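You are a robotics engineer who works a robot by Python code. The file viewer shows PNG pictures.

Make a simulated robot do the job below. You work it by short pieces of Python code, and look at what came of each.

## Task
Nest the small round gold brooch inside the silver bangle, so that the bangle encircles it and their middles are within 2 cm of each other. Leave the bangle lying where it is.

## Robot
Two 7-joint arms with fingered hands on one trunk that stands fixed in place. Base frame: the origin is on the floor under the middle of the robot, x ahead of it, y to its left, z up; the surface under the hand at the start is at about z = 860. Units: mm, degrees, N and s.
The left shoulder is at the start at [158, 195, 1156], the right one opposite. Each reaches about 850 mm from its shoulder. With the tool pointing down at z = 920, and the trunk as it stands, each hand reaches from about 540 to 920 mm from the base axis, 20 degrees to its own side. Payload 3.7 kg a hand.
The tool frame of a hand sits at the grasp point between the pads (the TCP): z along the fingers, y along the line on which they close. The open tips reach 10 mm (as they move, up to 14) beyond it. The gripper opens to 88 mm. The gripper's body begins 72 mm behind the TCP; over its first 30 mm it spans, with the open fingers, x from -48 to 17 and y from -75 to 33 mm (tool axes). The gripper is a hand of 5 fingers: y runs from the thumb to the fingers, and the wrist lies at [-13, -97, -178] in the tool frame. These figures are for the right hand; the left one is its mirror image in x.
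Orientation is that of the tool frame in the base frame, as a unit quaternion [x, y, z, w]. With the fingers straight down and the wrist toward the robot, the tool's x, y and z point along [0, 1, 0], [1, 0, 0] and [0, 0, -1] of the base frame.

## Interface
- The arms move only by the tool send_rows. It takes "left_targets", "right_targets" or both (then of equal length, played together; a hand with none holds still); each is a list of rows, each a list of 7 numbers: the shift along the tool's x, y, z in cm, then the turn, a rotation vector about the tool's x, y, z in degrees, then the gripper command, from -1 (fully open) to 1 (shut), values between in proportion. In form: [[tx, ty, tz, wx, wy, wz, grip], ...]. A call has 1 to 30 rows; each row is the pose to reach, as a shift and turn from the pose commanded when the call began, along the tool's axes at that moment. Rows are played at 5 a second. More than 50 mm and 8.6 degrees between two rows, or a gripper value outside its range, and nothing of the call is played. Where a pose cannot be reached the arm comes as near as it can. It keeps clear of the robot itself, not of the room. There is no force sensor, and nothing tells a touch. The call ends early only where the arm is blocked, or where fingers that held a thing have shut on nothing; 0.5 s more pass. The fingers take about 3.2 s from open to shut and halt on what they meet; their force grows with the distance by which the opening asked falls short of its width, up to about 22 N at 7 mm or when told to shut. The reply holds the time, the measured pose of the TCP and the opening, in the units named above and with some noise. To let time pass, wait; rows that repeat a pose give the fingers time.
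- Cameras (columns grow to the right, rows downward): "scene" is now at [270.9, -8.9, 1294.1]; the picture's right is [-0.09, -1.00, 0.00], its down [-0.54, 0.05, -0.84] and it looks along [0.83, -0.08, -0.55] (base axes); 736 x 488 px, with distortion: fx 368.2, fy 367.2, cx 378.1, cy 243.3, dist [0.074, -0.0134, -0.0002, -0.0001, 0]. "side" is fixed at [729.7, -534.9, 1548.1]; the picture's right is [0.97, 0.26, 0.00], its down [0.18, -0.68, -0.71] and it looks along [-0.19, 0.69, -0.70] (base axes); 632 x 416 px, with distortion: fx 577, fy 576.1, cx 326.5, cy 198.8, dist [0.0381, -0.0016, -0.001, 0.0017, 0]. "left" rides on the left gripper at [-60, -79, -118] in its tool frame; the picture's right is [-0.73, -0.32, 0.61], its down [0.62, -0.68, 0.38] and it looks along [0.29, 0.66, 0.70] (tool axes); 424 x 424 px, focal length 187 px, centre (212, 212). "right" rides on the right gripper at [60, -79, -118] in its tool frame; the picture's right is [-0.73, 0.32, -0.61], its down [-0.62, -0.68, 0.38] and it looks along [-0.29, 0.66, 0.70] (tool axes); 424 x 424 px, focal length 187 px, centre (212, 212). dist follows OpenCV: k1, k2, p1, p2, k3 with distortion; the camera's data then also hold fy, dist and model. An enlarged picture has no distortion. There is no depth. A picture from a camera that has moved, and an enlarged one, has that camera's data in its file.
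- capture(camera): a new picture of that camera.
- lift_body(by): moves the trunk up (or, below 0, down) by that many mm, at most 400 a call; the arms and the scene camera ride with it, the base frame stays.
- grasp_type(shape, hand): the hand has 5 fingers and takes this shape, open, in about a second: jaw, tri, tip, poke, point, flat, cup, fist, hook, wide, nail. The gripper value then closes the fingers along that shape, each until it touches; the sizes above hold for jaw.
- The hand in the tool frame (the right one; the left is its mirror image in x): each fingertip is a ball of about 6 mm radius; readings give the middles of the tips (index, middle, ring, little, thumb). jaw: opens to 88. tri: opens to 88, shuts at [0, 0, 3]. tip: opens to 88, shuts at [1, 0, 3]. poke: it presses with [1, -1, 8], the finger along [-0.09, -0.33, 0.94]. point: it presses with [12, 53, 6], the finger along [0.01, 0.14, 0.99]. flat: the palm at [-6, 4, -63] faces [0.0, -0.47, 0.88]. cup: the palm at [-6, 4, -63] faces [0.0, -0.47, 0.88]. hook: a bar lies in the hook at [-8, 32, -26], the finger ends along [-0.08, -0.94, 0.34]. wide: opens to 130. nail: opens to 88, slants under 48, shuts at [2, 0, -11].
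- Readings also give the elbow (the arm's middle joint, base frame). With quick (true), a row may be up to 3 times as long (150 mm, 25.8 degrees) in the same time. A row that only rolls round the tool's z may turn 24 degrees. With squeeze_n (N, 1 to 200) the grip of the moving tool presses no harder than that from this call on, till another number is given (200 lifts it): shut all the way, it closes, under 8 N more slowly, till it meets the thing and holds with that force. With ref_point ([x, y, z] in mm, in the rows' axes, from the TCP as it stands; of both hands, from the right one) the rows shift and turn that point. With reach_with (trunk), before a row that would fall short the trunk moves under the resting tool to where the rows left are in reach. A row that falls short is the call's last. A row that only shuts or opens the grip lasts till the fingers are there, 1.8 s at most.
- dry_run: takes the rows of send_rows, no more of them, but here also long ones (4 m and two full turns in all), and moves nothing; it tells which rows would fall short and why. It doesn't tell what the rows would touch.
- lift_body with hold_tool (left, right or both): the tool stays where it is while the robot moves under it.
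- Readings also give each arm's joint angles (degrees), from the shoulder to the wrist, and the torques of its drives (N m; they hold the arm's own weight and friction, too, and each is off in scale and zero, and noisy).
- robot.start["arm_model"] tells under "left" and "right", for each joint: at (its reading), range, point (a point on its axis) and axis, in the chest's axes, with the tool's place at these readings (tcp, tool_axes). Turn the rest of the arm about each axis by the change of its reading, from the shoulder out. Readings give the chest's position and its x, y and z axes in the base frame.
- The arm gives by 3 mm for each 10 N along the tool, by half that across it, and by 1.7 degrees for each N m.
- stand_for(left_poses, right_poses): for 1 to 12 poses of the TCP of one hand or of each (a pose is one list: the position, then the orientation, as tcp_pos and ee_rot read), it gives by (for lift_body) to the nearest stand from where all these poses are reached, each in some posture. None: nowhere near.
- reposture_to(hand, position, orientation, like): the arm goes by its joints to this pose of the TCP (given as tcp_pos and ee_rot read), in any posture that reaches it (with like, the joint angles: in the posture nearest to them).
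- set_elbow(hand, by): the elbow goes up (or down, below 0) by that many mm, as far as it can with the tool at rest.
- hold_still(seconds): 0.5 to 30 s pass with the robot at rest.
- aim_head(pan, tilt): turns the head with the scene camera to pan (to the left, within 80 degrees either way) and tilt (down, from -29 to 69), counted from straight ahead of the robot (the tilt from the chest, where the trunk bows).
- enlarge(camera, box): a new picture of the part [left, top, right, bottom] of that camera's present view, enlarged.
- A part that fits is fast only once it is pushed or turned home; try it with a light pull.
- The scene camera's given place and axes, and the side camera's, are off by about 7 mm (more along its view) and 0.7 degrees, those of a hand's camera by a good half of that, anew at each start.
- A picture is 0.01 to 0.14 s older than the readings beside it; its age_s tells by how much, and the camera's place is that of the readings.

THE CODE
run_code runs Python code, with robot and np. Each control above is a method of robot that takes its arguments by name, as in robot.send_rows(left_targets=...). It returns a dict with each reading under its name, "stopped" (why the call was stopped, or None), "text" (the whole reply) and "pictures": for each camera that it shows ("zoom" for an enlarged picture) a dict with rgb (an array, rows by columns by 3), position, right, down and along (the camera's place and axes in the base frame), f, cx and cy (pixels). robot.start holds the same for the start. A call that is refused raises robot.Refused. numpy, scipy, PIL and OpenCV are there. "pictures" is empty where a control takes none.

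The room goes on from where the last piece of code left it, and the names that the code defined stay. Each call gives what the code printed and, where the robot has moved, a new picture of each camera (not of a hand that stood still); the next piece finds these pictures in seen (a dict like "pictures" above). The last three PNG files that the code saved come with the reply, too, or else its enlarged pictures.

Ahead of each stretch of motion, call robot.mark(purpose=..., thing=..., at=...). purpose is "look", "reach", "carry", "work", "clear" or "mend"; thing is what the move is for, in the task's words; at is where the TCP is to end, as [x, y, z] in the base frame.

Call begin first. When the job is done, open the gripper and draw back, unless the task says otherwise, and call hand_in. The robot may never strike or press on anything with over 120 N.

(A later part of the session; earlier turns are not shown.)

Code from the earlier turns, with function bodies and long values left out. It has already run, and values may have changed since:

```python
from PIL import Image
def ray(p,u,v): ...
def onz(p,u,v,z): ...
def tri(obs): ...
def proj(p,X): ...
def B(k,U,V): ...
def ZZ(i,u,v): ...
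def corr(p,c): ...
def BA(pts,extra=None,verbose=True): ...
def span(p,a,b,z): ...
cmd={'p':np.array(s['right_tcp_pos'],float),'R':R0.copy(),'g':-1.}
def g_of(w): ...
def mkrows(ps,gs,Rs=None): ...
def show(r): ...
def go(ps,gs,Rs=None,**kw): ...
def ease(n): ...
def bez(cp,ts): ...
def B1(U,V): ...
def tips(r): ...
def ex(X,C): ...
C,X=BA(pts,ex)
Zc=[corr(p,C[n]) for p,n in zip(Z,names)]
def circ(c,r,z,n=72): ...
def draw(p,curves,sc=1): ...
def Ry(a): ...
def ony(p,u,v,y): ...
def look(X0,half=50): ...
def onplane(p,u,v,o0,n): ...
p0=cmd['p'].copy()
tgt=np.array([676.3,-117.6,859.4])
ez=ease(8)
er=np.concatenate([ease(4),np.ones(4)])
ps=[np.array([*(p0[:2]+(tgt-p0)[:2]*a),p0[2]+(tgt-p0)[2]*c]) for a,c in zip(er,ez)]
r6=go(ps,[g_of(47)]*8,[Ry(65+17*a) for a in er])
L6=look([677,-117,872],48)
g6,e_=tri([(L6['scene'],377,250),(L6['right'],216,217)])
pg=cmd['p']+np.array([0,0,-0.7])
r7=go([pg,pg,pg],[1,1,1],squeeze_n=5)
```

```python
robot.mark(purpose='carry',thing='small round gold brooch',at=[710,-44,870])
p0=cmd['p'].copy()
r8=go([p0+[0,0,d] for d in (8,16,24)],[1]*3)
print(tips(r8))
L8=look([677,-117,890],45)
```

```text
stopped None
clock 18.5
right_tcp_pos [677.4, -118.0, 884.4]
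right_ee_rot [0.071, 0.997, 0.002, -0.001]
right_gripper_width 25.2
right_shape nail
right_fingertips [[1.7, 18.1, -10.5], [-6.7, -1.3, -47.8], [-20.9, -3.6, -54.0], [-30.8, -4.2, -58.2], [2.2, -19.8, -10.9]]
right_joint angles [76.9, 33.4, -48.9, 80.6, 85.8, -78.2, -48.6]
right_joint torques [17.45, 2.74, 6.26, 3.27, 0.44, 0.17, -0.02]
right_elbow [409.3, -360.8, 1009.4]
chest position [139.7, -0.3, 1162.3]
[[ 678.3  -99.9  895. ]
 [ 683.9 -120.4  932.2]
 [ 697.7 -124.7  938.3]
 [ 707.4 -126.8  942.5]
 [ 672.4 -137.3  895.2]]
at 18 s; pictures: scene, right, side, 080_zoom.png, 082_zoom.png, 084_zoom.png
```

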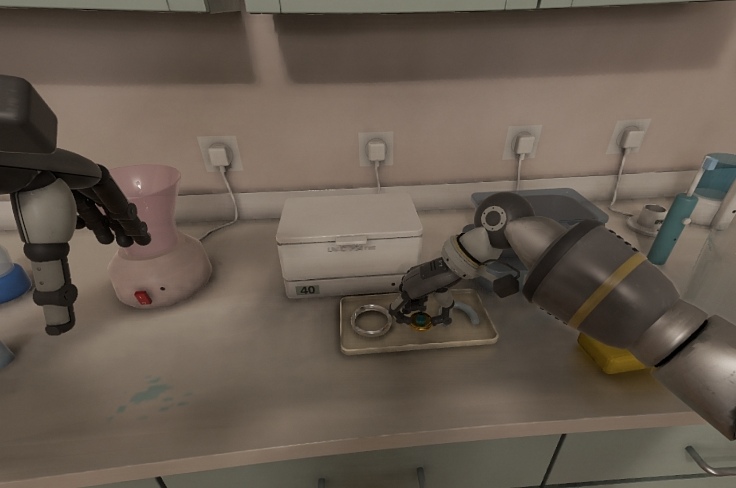

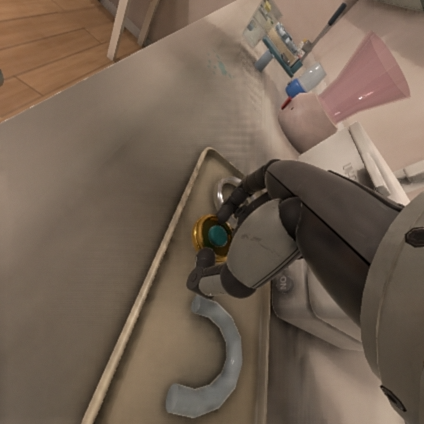

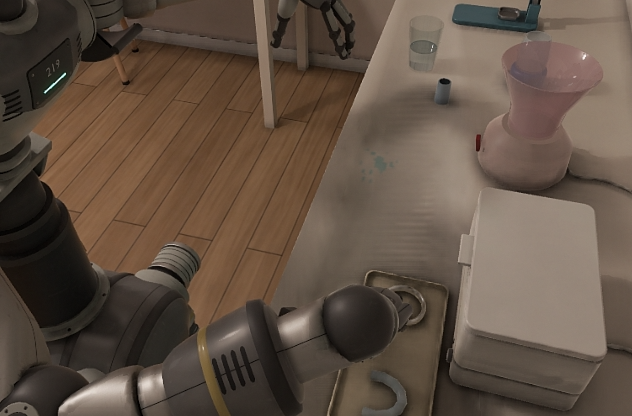

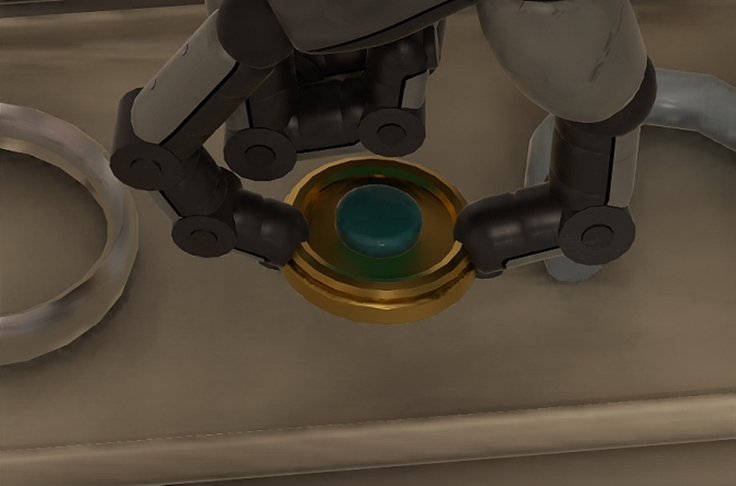

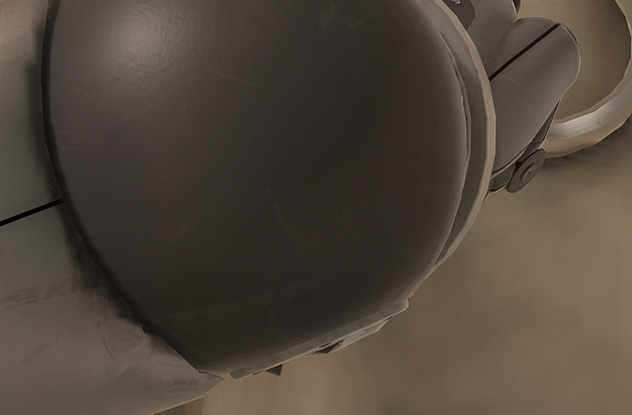

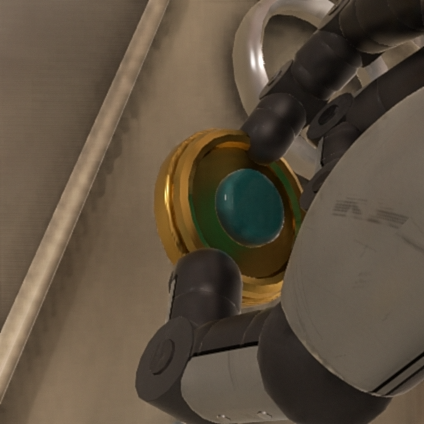

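```python
p0=cmd['p'].copy();tgt=np.array([709.8,-44.0,871.3])
exy=np.concatenate([ease(7),np.ones(3)])
zs=[884,885.5,886.5,886.5,886,884.5,881,876.5,873,871.3]
ps=[np.array([*(p0[:2]+(tgt-p0)[:2]*a),z]) for a,z in zip(exy,zs)]
d=robot.dry_run(right_targets=mkrows(ps,[1]*10))['text'];print(d)
assert d.startswith('every row')
r9=go(ps,[1]*10)
print(tips(r9))
L9=look([709,-44,878],48)
zl=corr(robot.enlarge(camera='left',box=[300,110,370,180])['pictures']['zoom'],C['left'])
Image.fromarray(L9['scene']['rgb']).save('a.png');Image.fromarray(L9['right']['rgb']).save('b.png');Image.fromarray(zl['rgb']).save('c.png')
```

```text
every row is in reach
right fingertips at the last pose, as now bent (base frame): [[710.0, -25.0, 881.0], [716.0, -46.0, 919.0], [730.0, -50.0, 925.0], [740.0, -52.0, 929.0], [705.0, -63.0, 882.0]]
stopped None
clock 20.8
right_tcp_pos [709.9, -41.7, 872.6]
right_ee_rot [0.071, 0.997, 0.002, -0.001]
right_gripper_width 25.2
right_shape nail
right_fingertips [[1.7, 17.4, -11.7], [-6.7, -1.3, -47.8], [-20.9, -3.6, -54.0], [-30.8, -4.2, -58.2], [2.2, -19.8, -10.9]]
right_joint angles [81.0, 20.7, -51.9, 67.9, 81.1, -75.6, -49.0]
right_joint torques [17.31, 1.39, 5.36, 3.23, 0.39, 0.13, -0.08]
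right_elbow [442.2, -291.6, 1013.8]
chest position [139.5, -0.3, 1162.4]
[[710.7 -24.3 884.4]
 [716.4 -44.1 920.4]
 [730.2 -48.4 926.5]
 [739.9 -50.5 930.7]
 [704.9 -61.  883.4]]
at 21 s; pictures: scene, right, side, a.png, b.png, c.png
```

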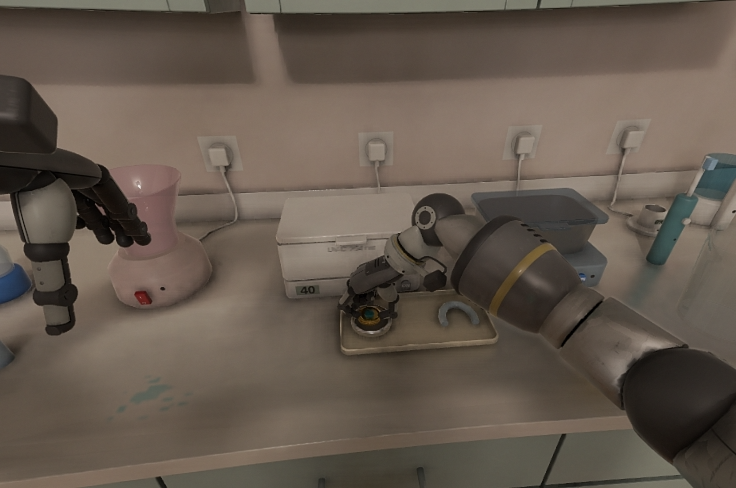

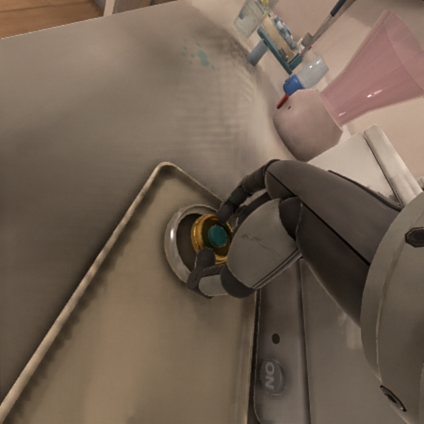

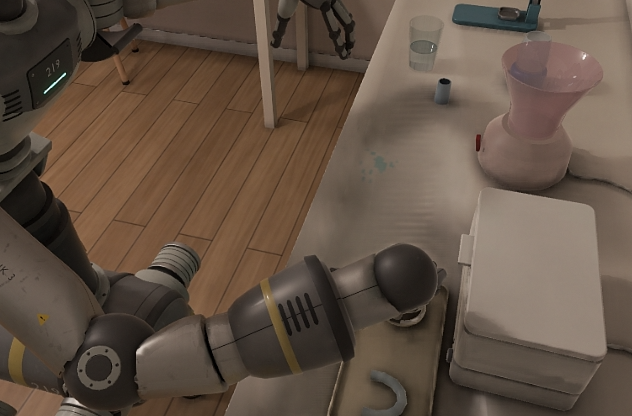

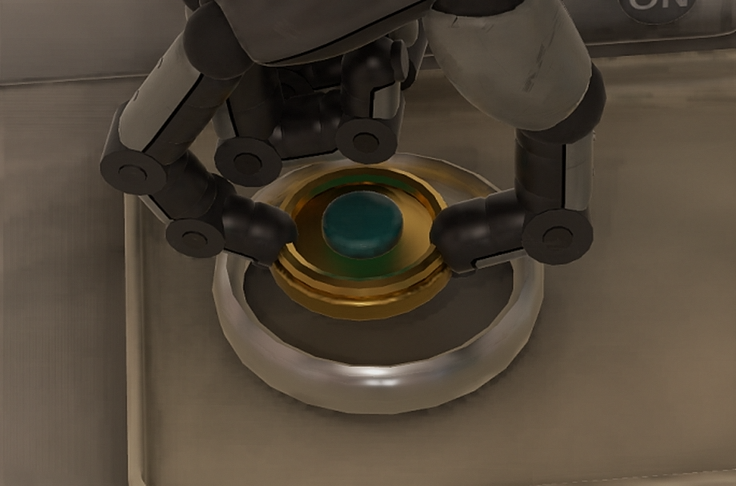

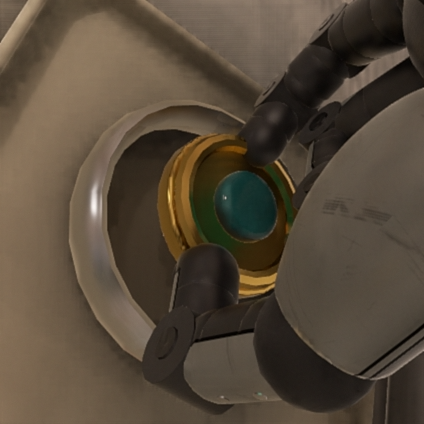

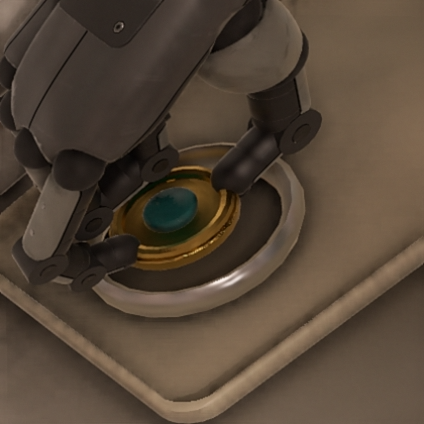

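```python
print('gem',tri([(L9['scene'],362,221),(L9['right'],247,206),(zl,171,208)]),tri([(L9['scene'],362,221),(zl,171,208)]))
print('bangle',tri([(L9['scene'],378,281),(zl,195,229)]), X['bangle'])
print('tIP',tri([(L9['scene'],558,238),(L9['right'],167,342),(zl,303,133)]))
print('iDIP',tri([(L9['scene'],194,240),(L9['right'],267,87),(zl,90,277)]))
bg=np.array([709.2,-44.9])
cur=[(circ(bg,33.2,870),(255,0,0)),(circ(bg,30,876),(0,255,0))]
Image.fromarray(draw(L9['scene'],cur,2)).save('a.png');Image.fromarray(np.hstack([draw(L9['right'],cur,2),draw(zl,cur,2)])).save('b.png')
```

```text
gem (array([711.6, -42.2, 884.3]), [0.6, 1.4, 1.0]) (array([709.8, -42. , 885.3]), [0.0, 0.0])
bangle (array([704.5, -44.6, 874.3]), [0.2, 0.2]) [708.8 -45.2 870.4]
tIP (array([699.2, -79.2, 888.2]), [0.7, 1.7, 1.1])
iDIP (array([708.1,  -9.4, 886.3]), [1.0, 1.2, 0.6])
at 21 s; pictures: a.png, b.png
```

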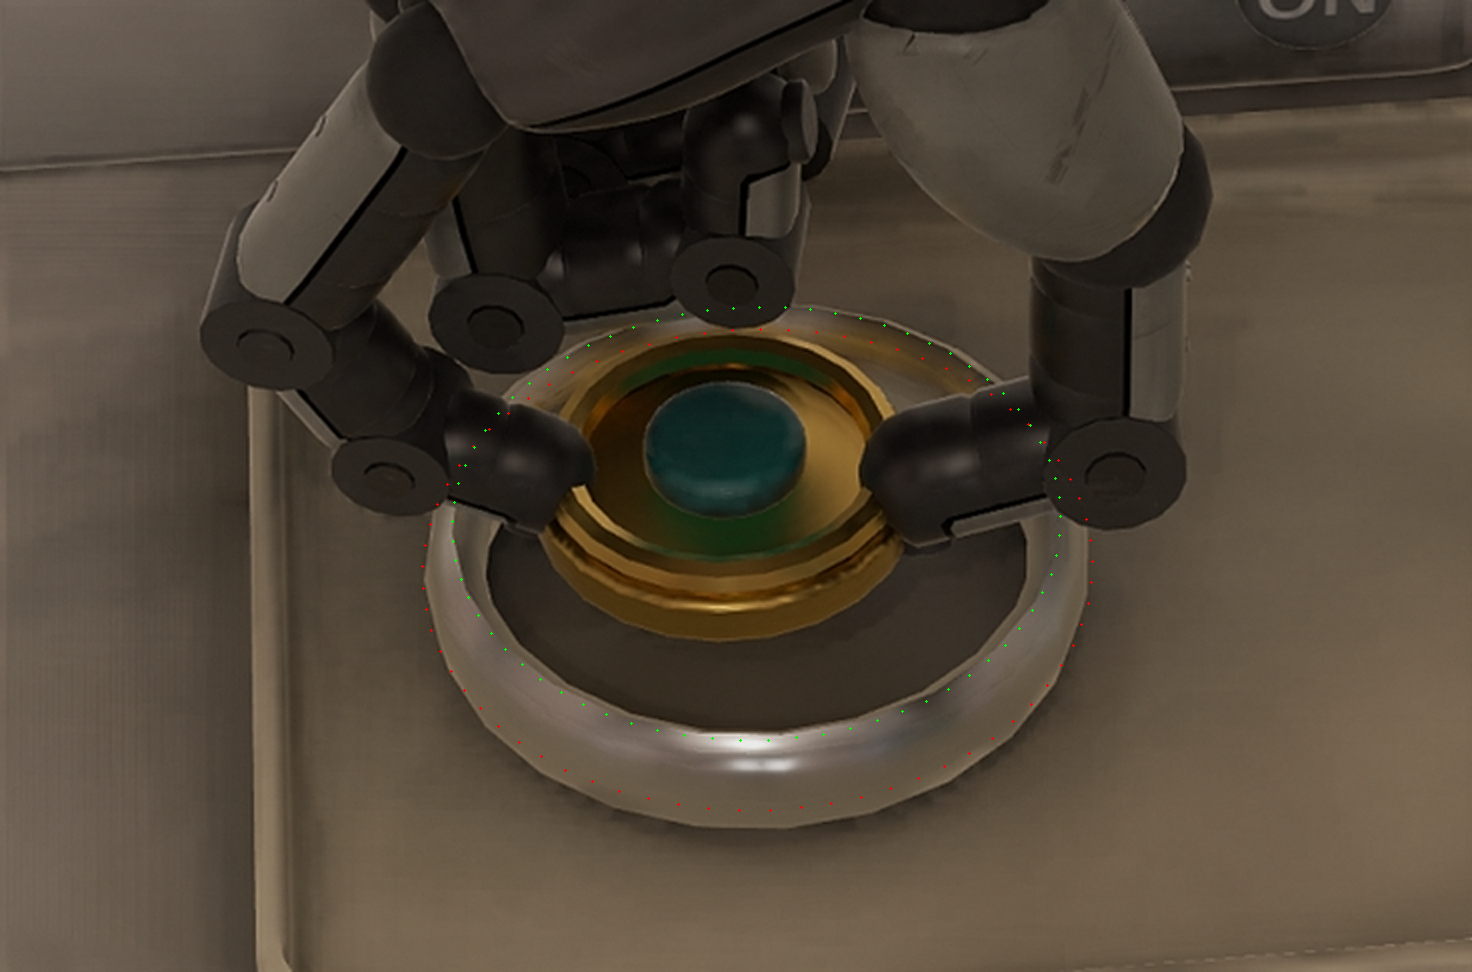

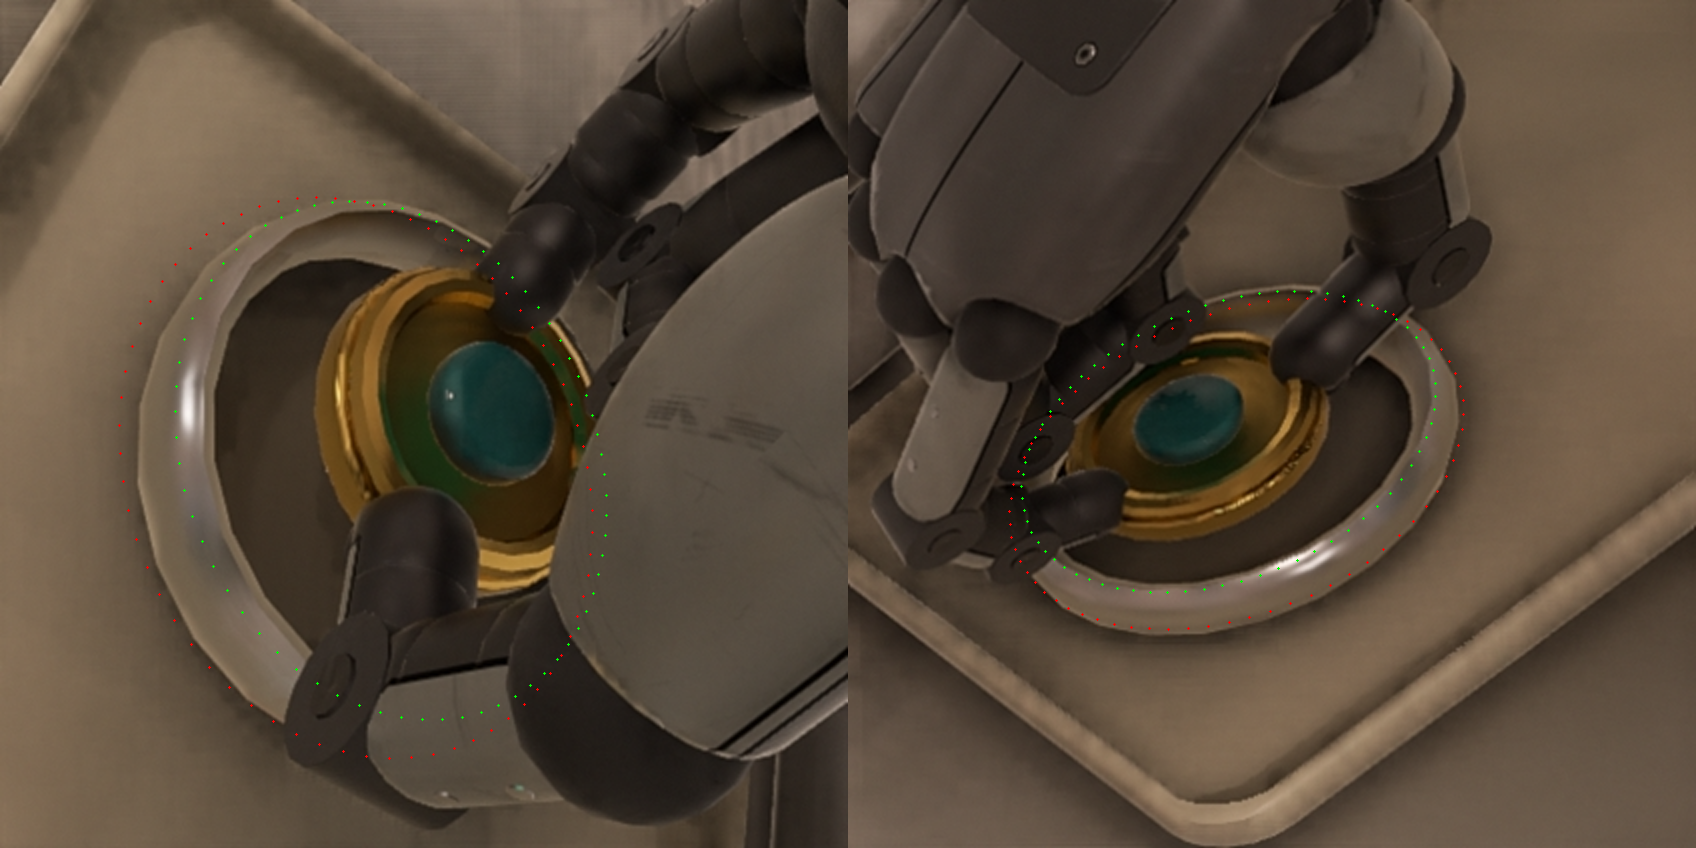

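```python
pr=cmd['p']+np.array([-1,-2.6,-3.0])
robot.mark(purpose='carry',thing='small round gold brooch',at=[709,-44,869])
r10=go([cmd['p']+[-.8,-2,-1.5],pr],[1,1])
robot.mark(purpose='clear',thing='small round gold brooch',at=[709,-44,869])
r11=go([pr,pr],[g_of(31),g_of(38)])
L11=look([709,-44,875],48)
zl=corr(robot.enlarge(camera='left',box=[300,110,370,180])['pictures']['zoom'],C['left'])
Image.fromarray(L11['scene']['rgb']).save('a.png');Image.fromarray(L11['right']['rgb']).save('b.png');Image.fromarray(zl['rgb']).save('c.png')
```

```text
stopped None
clock 21.6
right_tcp_pos [710.0, -45.2, 871.4]
right_ee_rot [0.071, 0.997, 0.002, 0.0]
right_gripper_width 25.9
right_shape nail
right_fingertips [[1.7, 17.4, -11.7], [-6.7, -1.3, -47.8], [-20.9, -3.6, -54.0], [-30.8, -4.2, -58.2], [2.6, -20.5, -12.7]]
right_joint angles [80.8, 21.0, -51.7, 68.0, 81.1, -75.6, -49.2]
right_joint torques [15.83, 1.8, 3.58, 2.61, -0.3, -0.39, -0.08]
right_elbow [440.4, -291.9, 1010.8]
chest position [138.2, 0.9, 1163.1]
stopped None
clock 23.1
right_tcp_pos [710.0, -45.6, 871.9]
right_ee_rot [0.071, 0.997, 0.001, 0.0]
right_gripper_width 42.2
right_shape nail
right_fingertips [[0.2, 26.2, -10.8], [-7.0, -3.4, -39.9], [-20.6, -6.3, -48.1], [-30.7, -6.5, -53.0], [-0.2, -28.0, -11.2]]
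right_joint angles [80.9, 21.1, -51.8, 68.1, 81.0, -75.7, -49.1]
right_joint torques [15.37, 1.65, 3.56, 2.5, -0.1, -0.17, -0.09]
right_elbow [439.7, -292.4, 1011.8]
chest position [138.1, 0.9, 1163.1]
at 23 s; pictures: scene, right, side, a.png, b.png, c.png
```

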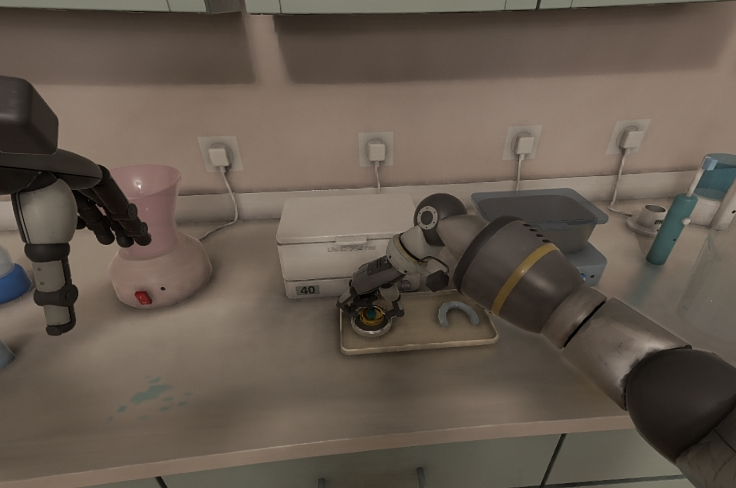

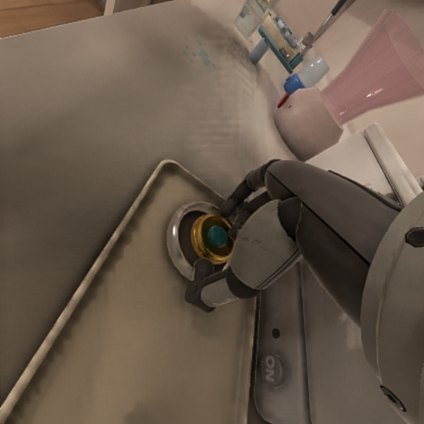

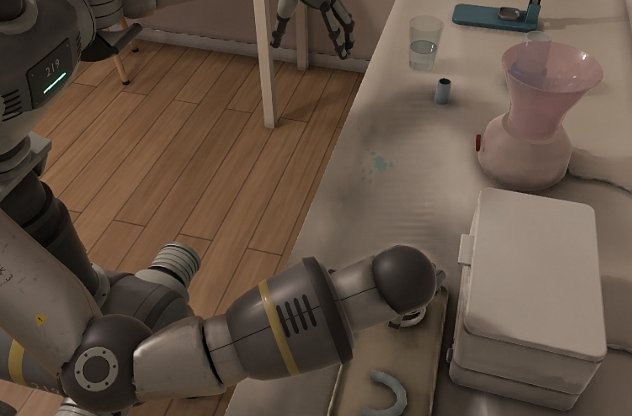

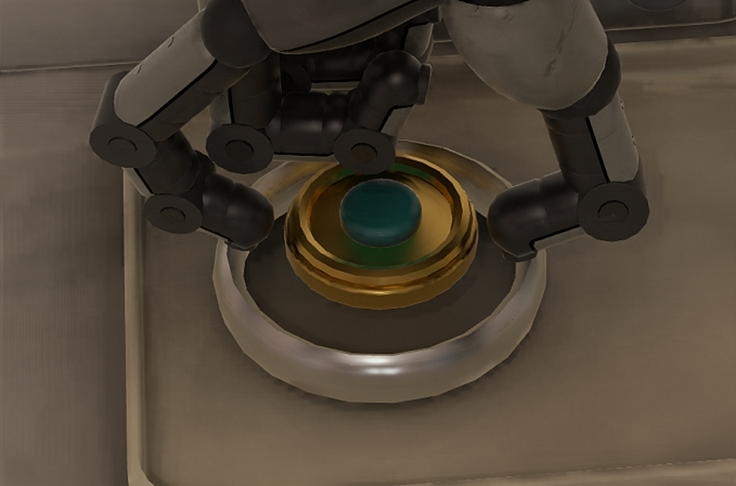

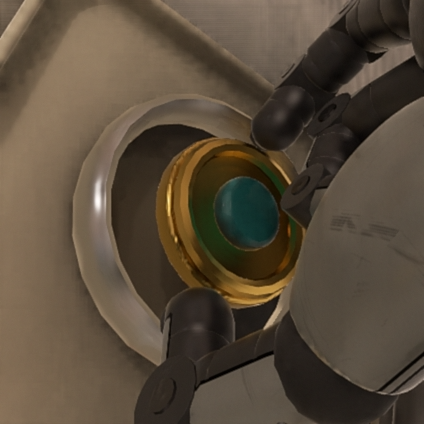

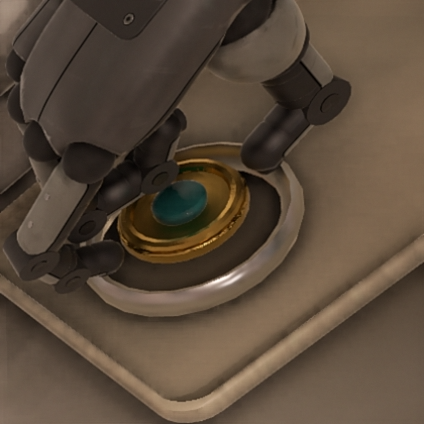

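```python
print('gem',tri([(L11['scene'],381,209),(L11['right'],247,212),(zl,180,200)]),tri([(L11['scene'],381,209),(zl,180,200)]))
print(tips(r11))
q1=corr(robot.enlarge(camera='right',box=[180,195,250,285])['pictures']['zoom'],C['right'])
q2=corr(robot.enlarge(camera='side',box=[370,285,440,335])['pictures']['zoom'],C['side'])
q3=corr(robot.enlarge(camera='left',box=[310,125,355,170])['pictures']['zoom'],C['left'])
Image.fromarray(q1['rgb']).resize((1060,1060),Image.BICUBIC).save('a.png');Image.fromarray(q2['rgb']).save('b.png');Image.fromarray(q3['rgb']).resize((1060,1060),Image.BICUBIC).save('c.png')
```

```text
gem (array([710.6, -45.8, 884.4]), [0.4, 0.7, 0.4]) (array([709.9, -45.7, 884.7]), [0.0, 0.0])
[[713.5 -19.7 882.8]
 [716.4 -50.  911.8]
 [729.5 -54.9 920. ]
 [739.5 -56.5 924.9]
 [706.2 -73.4 883. ]]
at 23 s; pictures: a.png, b.png, c.png
```

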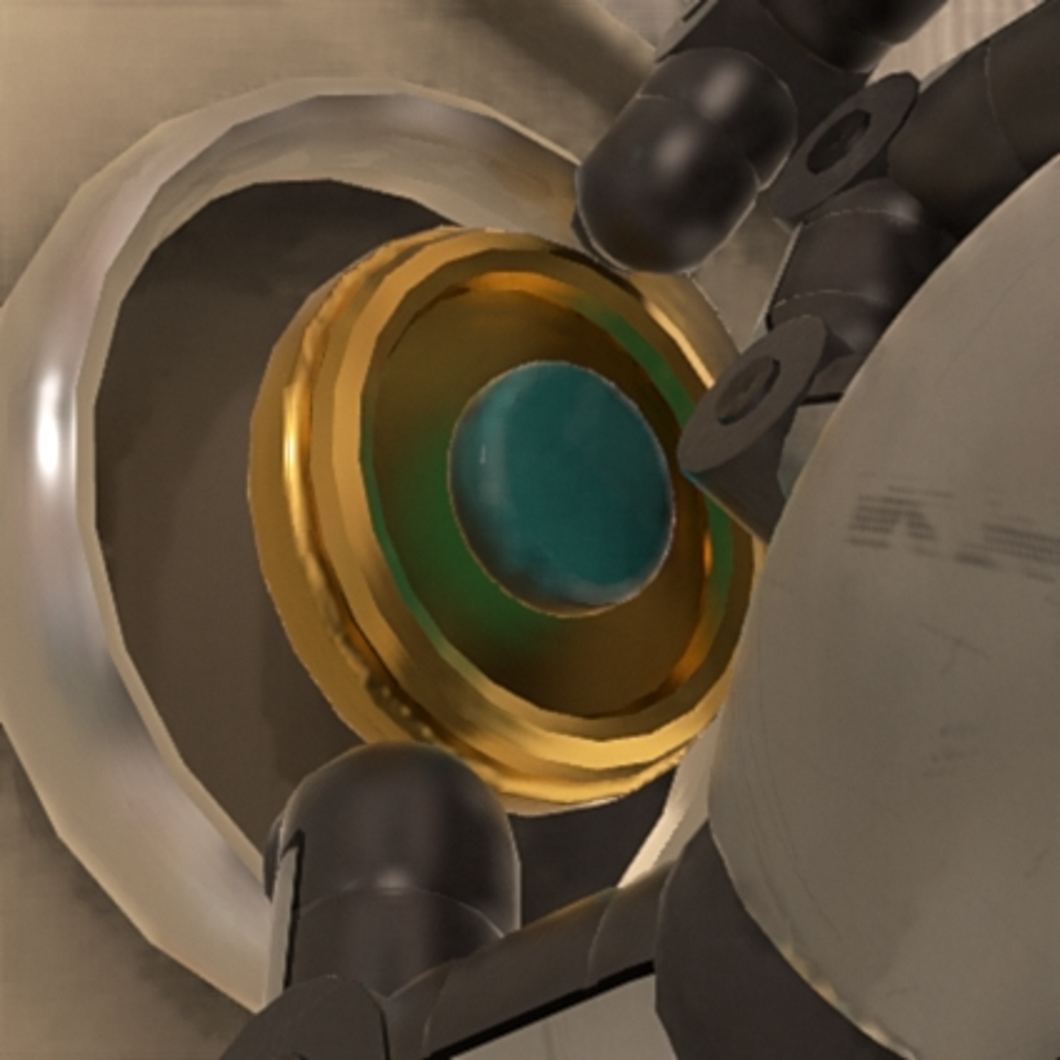

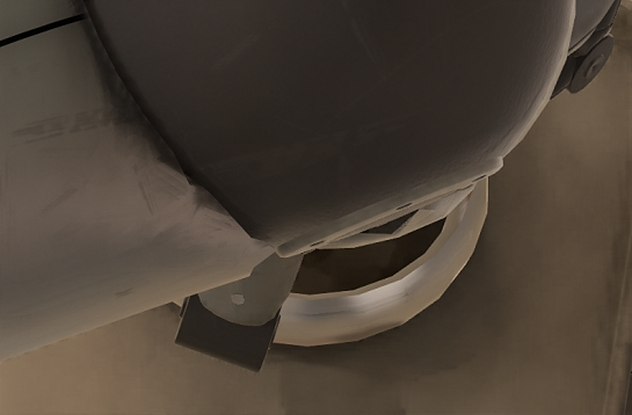

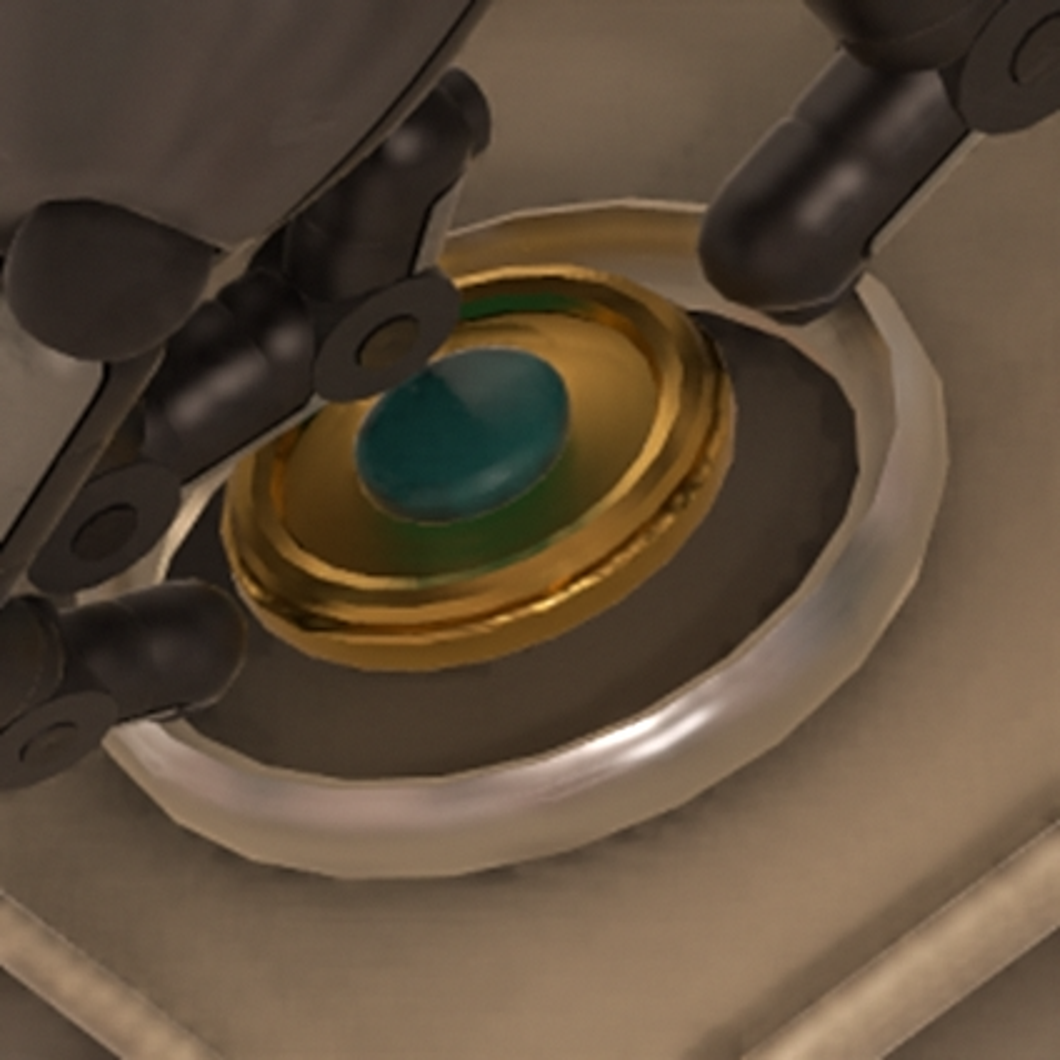

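```python
robot.mark(purpose='clear',thing='small round gold brooch',at=[709,-45,881])
p0=cmd['p'].copy()
r12=go([p0+[0,0,d] for d in (4,8,12)],[g_of(47),g_of(48),g_of(48)])
L12=look([709,-44,878],48)
zl=corr(robot.enlarge(camera='left',box=[300,110,370,180])['pictures']['zoom'],C['left'])
Image.fromarray(L12['scene']['rgb']).save('a.png');Image.fromarray(L12['right']['rgb']).save('b.png');Image.fromarray(zl['rgb']).save('c.png')
```

```text
stopped None
clock 24.2
right_tcp_pos [708.5, -45.8, 880.7]
right_ee_rot [0.07, 0.998, -0.002, -0.001]
right_gripper_width 48.8
right_shape nail
right_fingertips [[0.2, 29.7, -10.9], [-7.0, -3.4, -39.9], [-20.4, -6.3, -46.8], [-31.0, -7.3, -52.3], [0.2, -30.8, -10.8]]
right_joint angles [82.0, 22.0, -53.0, 69.4, 82.2, -75.8, -47.8]
right_joint torques [18.27, 0.89, 5.51, 3.36, 0.5, 0.24, -0.08]
right_elbow [443.4, -295.9, 1014.7]
chest position [138.6, 0.7, 1163.1]
at 24 s; pictures: scene, right, side, a.png, b.png, c.png
```

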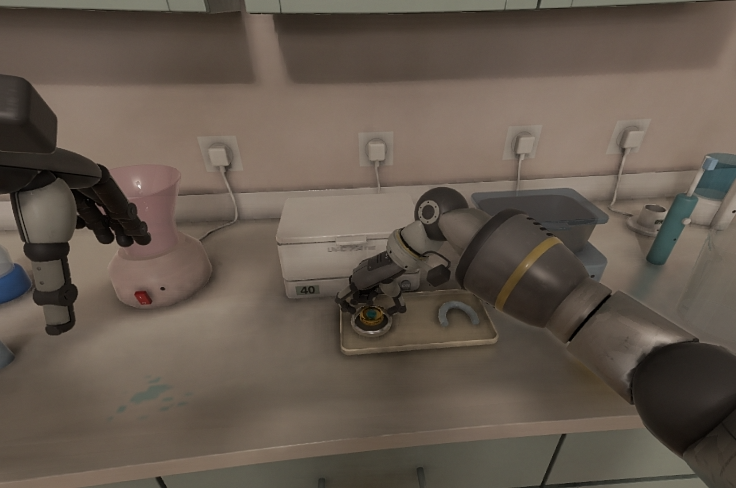

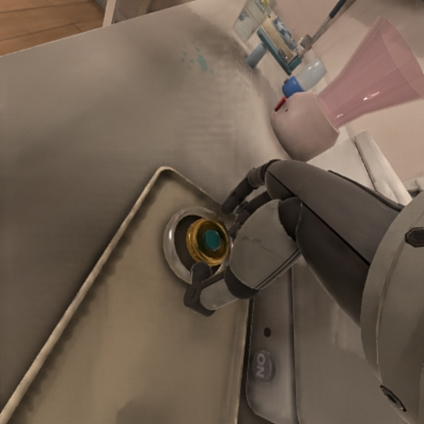

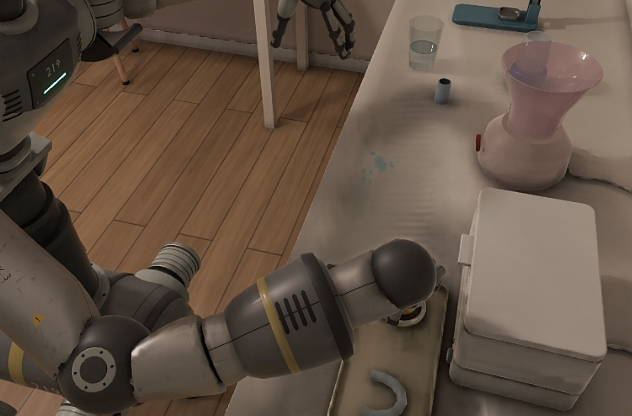

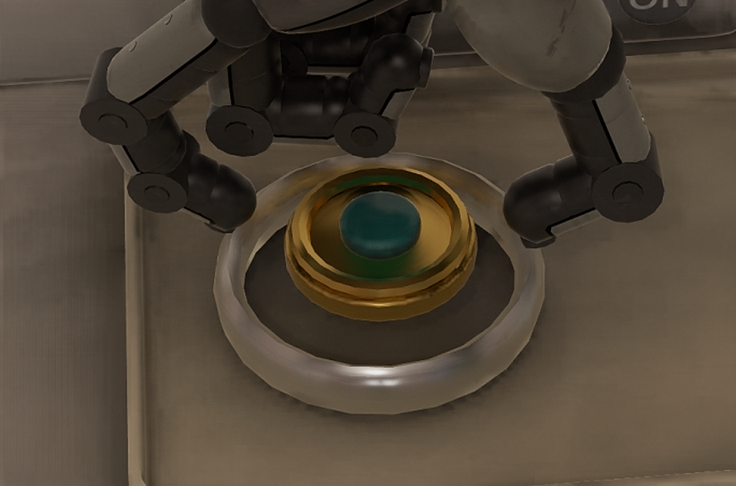

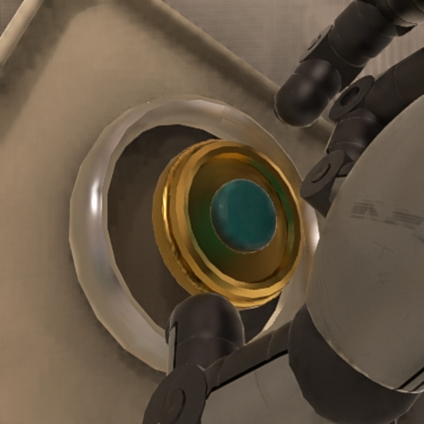

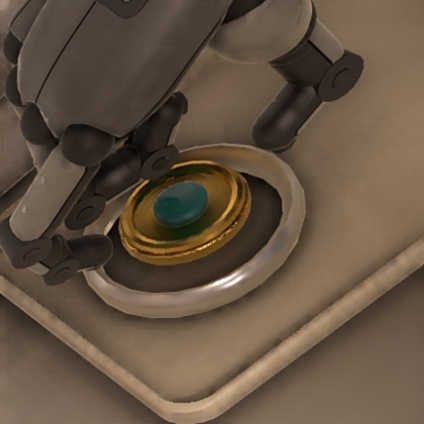

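```python
end=np.array([620,-170,1010.])
robot.mark(purpose='clear',thing='small round gold brooch',at=end.tolist())
p0=cmd['p'].copy();e=ease(10)
ps=bez([p0,p0+[-5,0,95],end],e)
gs=[g_of(48),g_of(48),g_of(56),g_of(66),g_of(76)]+[-1]*5
Rs=[Ry(82-32*a*a) for a in e]
d=robot.dry_run(right_targets=mkrows(ps,gs,Rs))['text'];assert d.startswith('every row'),d
r13=go(ps,gs,Rs)
w1=corr(robot.enlarge(camera='scene',box=[330,275,450,355])['pictures']['zoom'],C['scene'])
w2=corr(robot.enlarge(camera='side',box=[340,270,460,380])['pictures']['zoom'],C['side'])
w3=corr(robot.enlarge(camera='left',box=[295,85,395,185])['pictures']['zoom'],C['left'])
```

```text
stopped None
clock 26.7
right_tcp_pos [619.8, -168.4, 1008.4]
right_ee_rot [0.342, 0.94, -0.002, 0.0]
right_gripper_width 82.9
right_shape nail
right_fingertips [[0.1, 48.4, 2.3], [-7.0, -3.4, -39.9], [-20.4, -6.3, -46.8], [-31.0, -7.3, -52.3], [-0.5, -50.0, 0.6]]
right_joint angles [79.3, 50.4, -42.2, 110.4, 78.4, -79.8, -1.4]
right_joint torques [14.52, 4.05, 6.84, 1.33, 0.2, 0.25, -0.07]
right_elbow [362.5, -439.7, 1054.4]
chest position [138.3, 0.8, 1163.4]
at 27 s; pictures: scene, right, side, 120_zoom.png, 121_zoom.png, 122_zoom.png
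```

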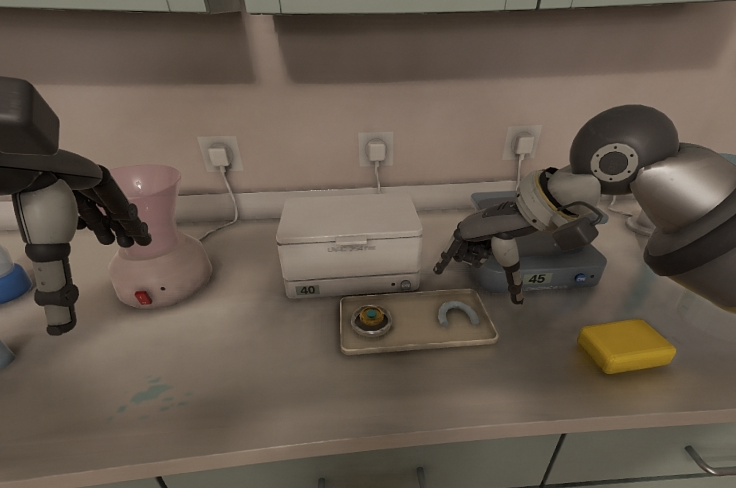

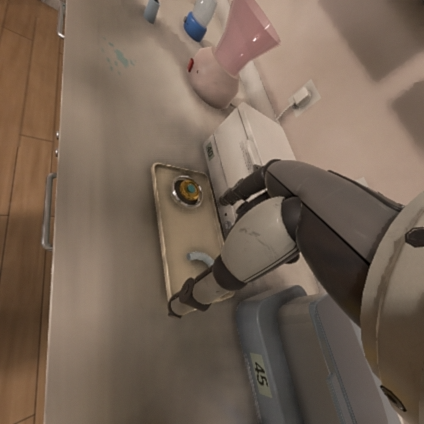

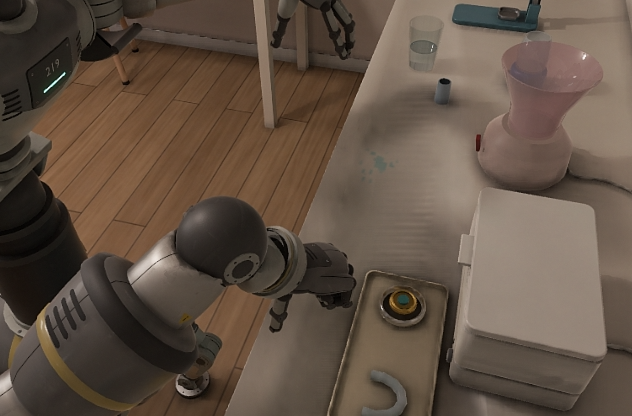

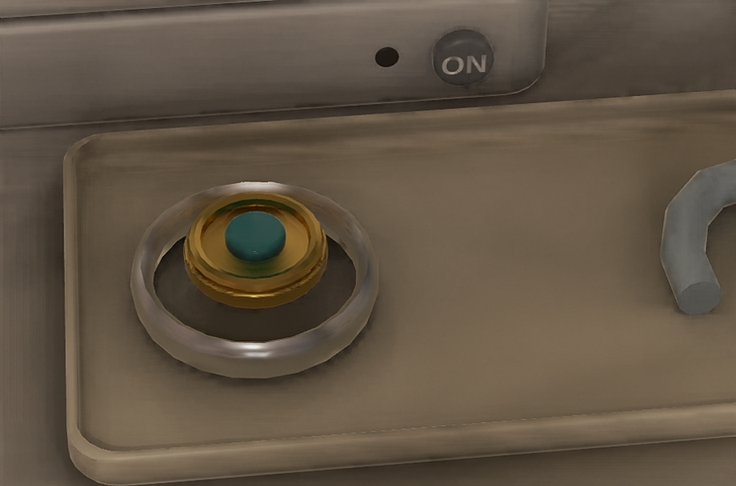

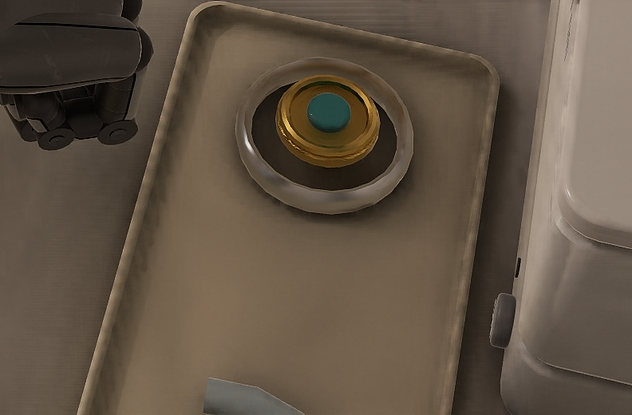

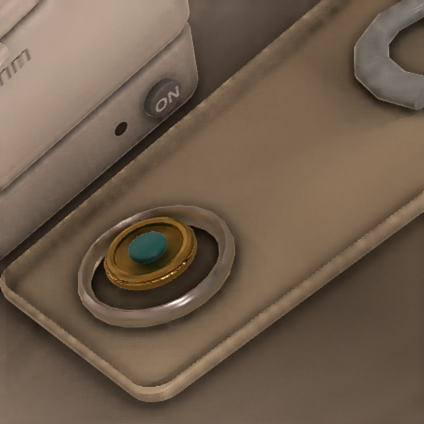

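```python
gf,e1=tri([(w1,256,232),(w2,329,111),(w3,148,245)])
bf,e2=tri([(w1,255,278),(w2,324,136),(w3,157,266)])
b0,_=tri([(Zc[0],254,277),(Zc[1],324,135),(Zc[3],156,266)])
mid=gf-[0,0,4.2]
print(gf,e1,bf,e2,'level offset',np.linalg.norm((mid-bf)[:2]),'3d',np.linalg.norm(mid-bf),'bangle shift',np.linalg.norm(bf-b0))
```

```text
[709.7 -45.9 885.5] [0.1, 0.0, 0.1] [708.9 -45.9 869.6] [0.7, 0.5, 1.0] level offset 0.8297358662413802 3d 11.729679266676749 bangle shift 0.42589938402024086
at 27 s; pictures: none, as the robot has not moved
```

Request:
hand_in()

```text
Handed in.
```

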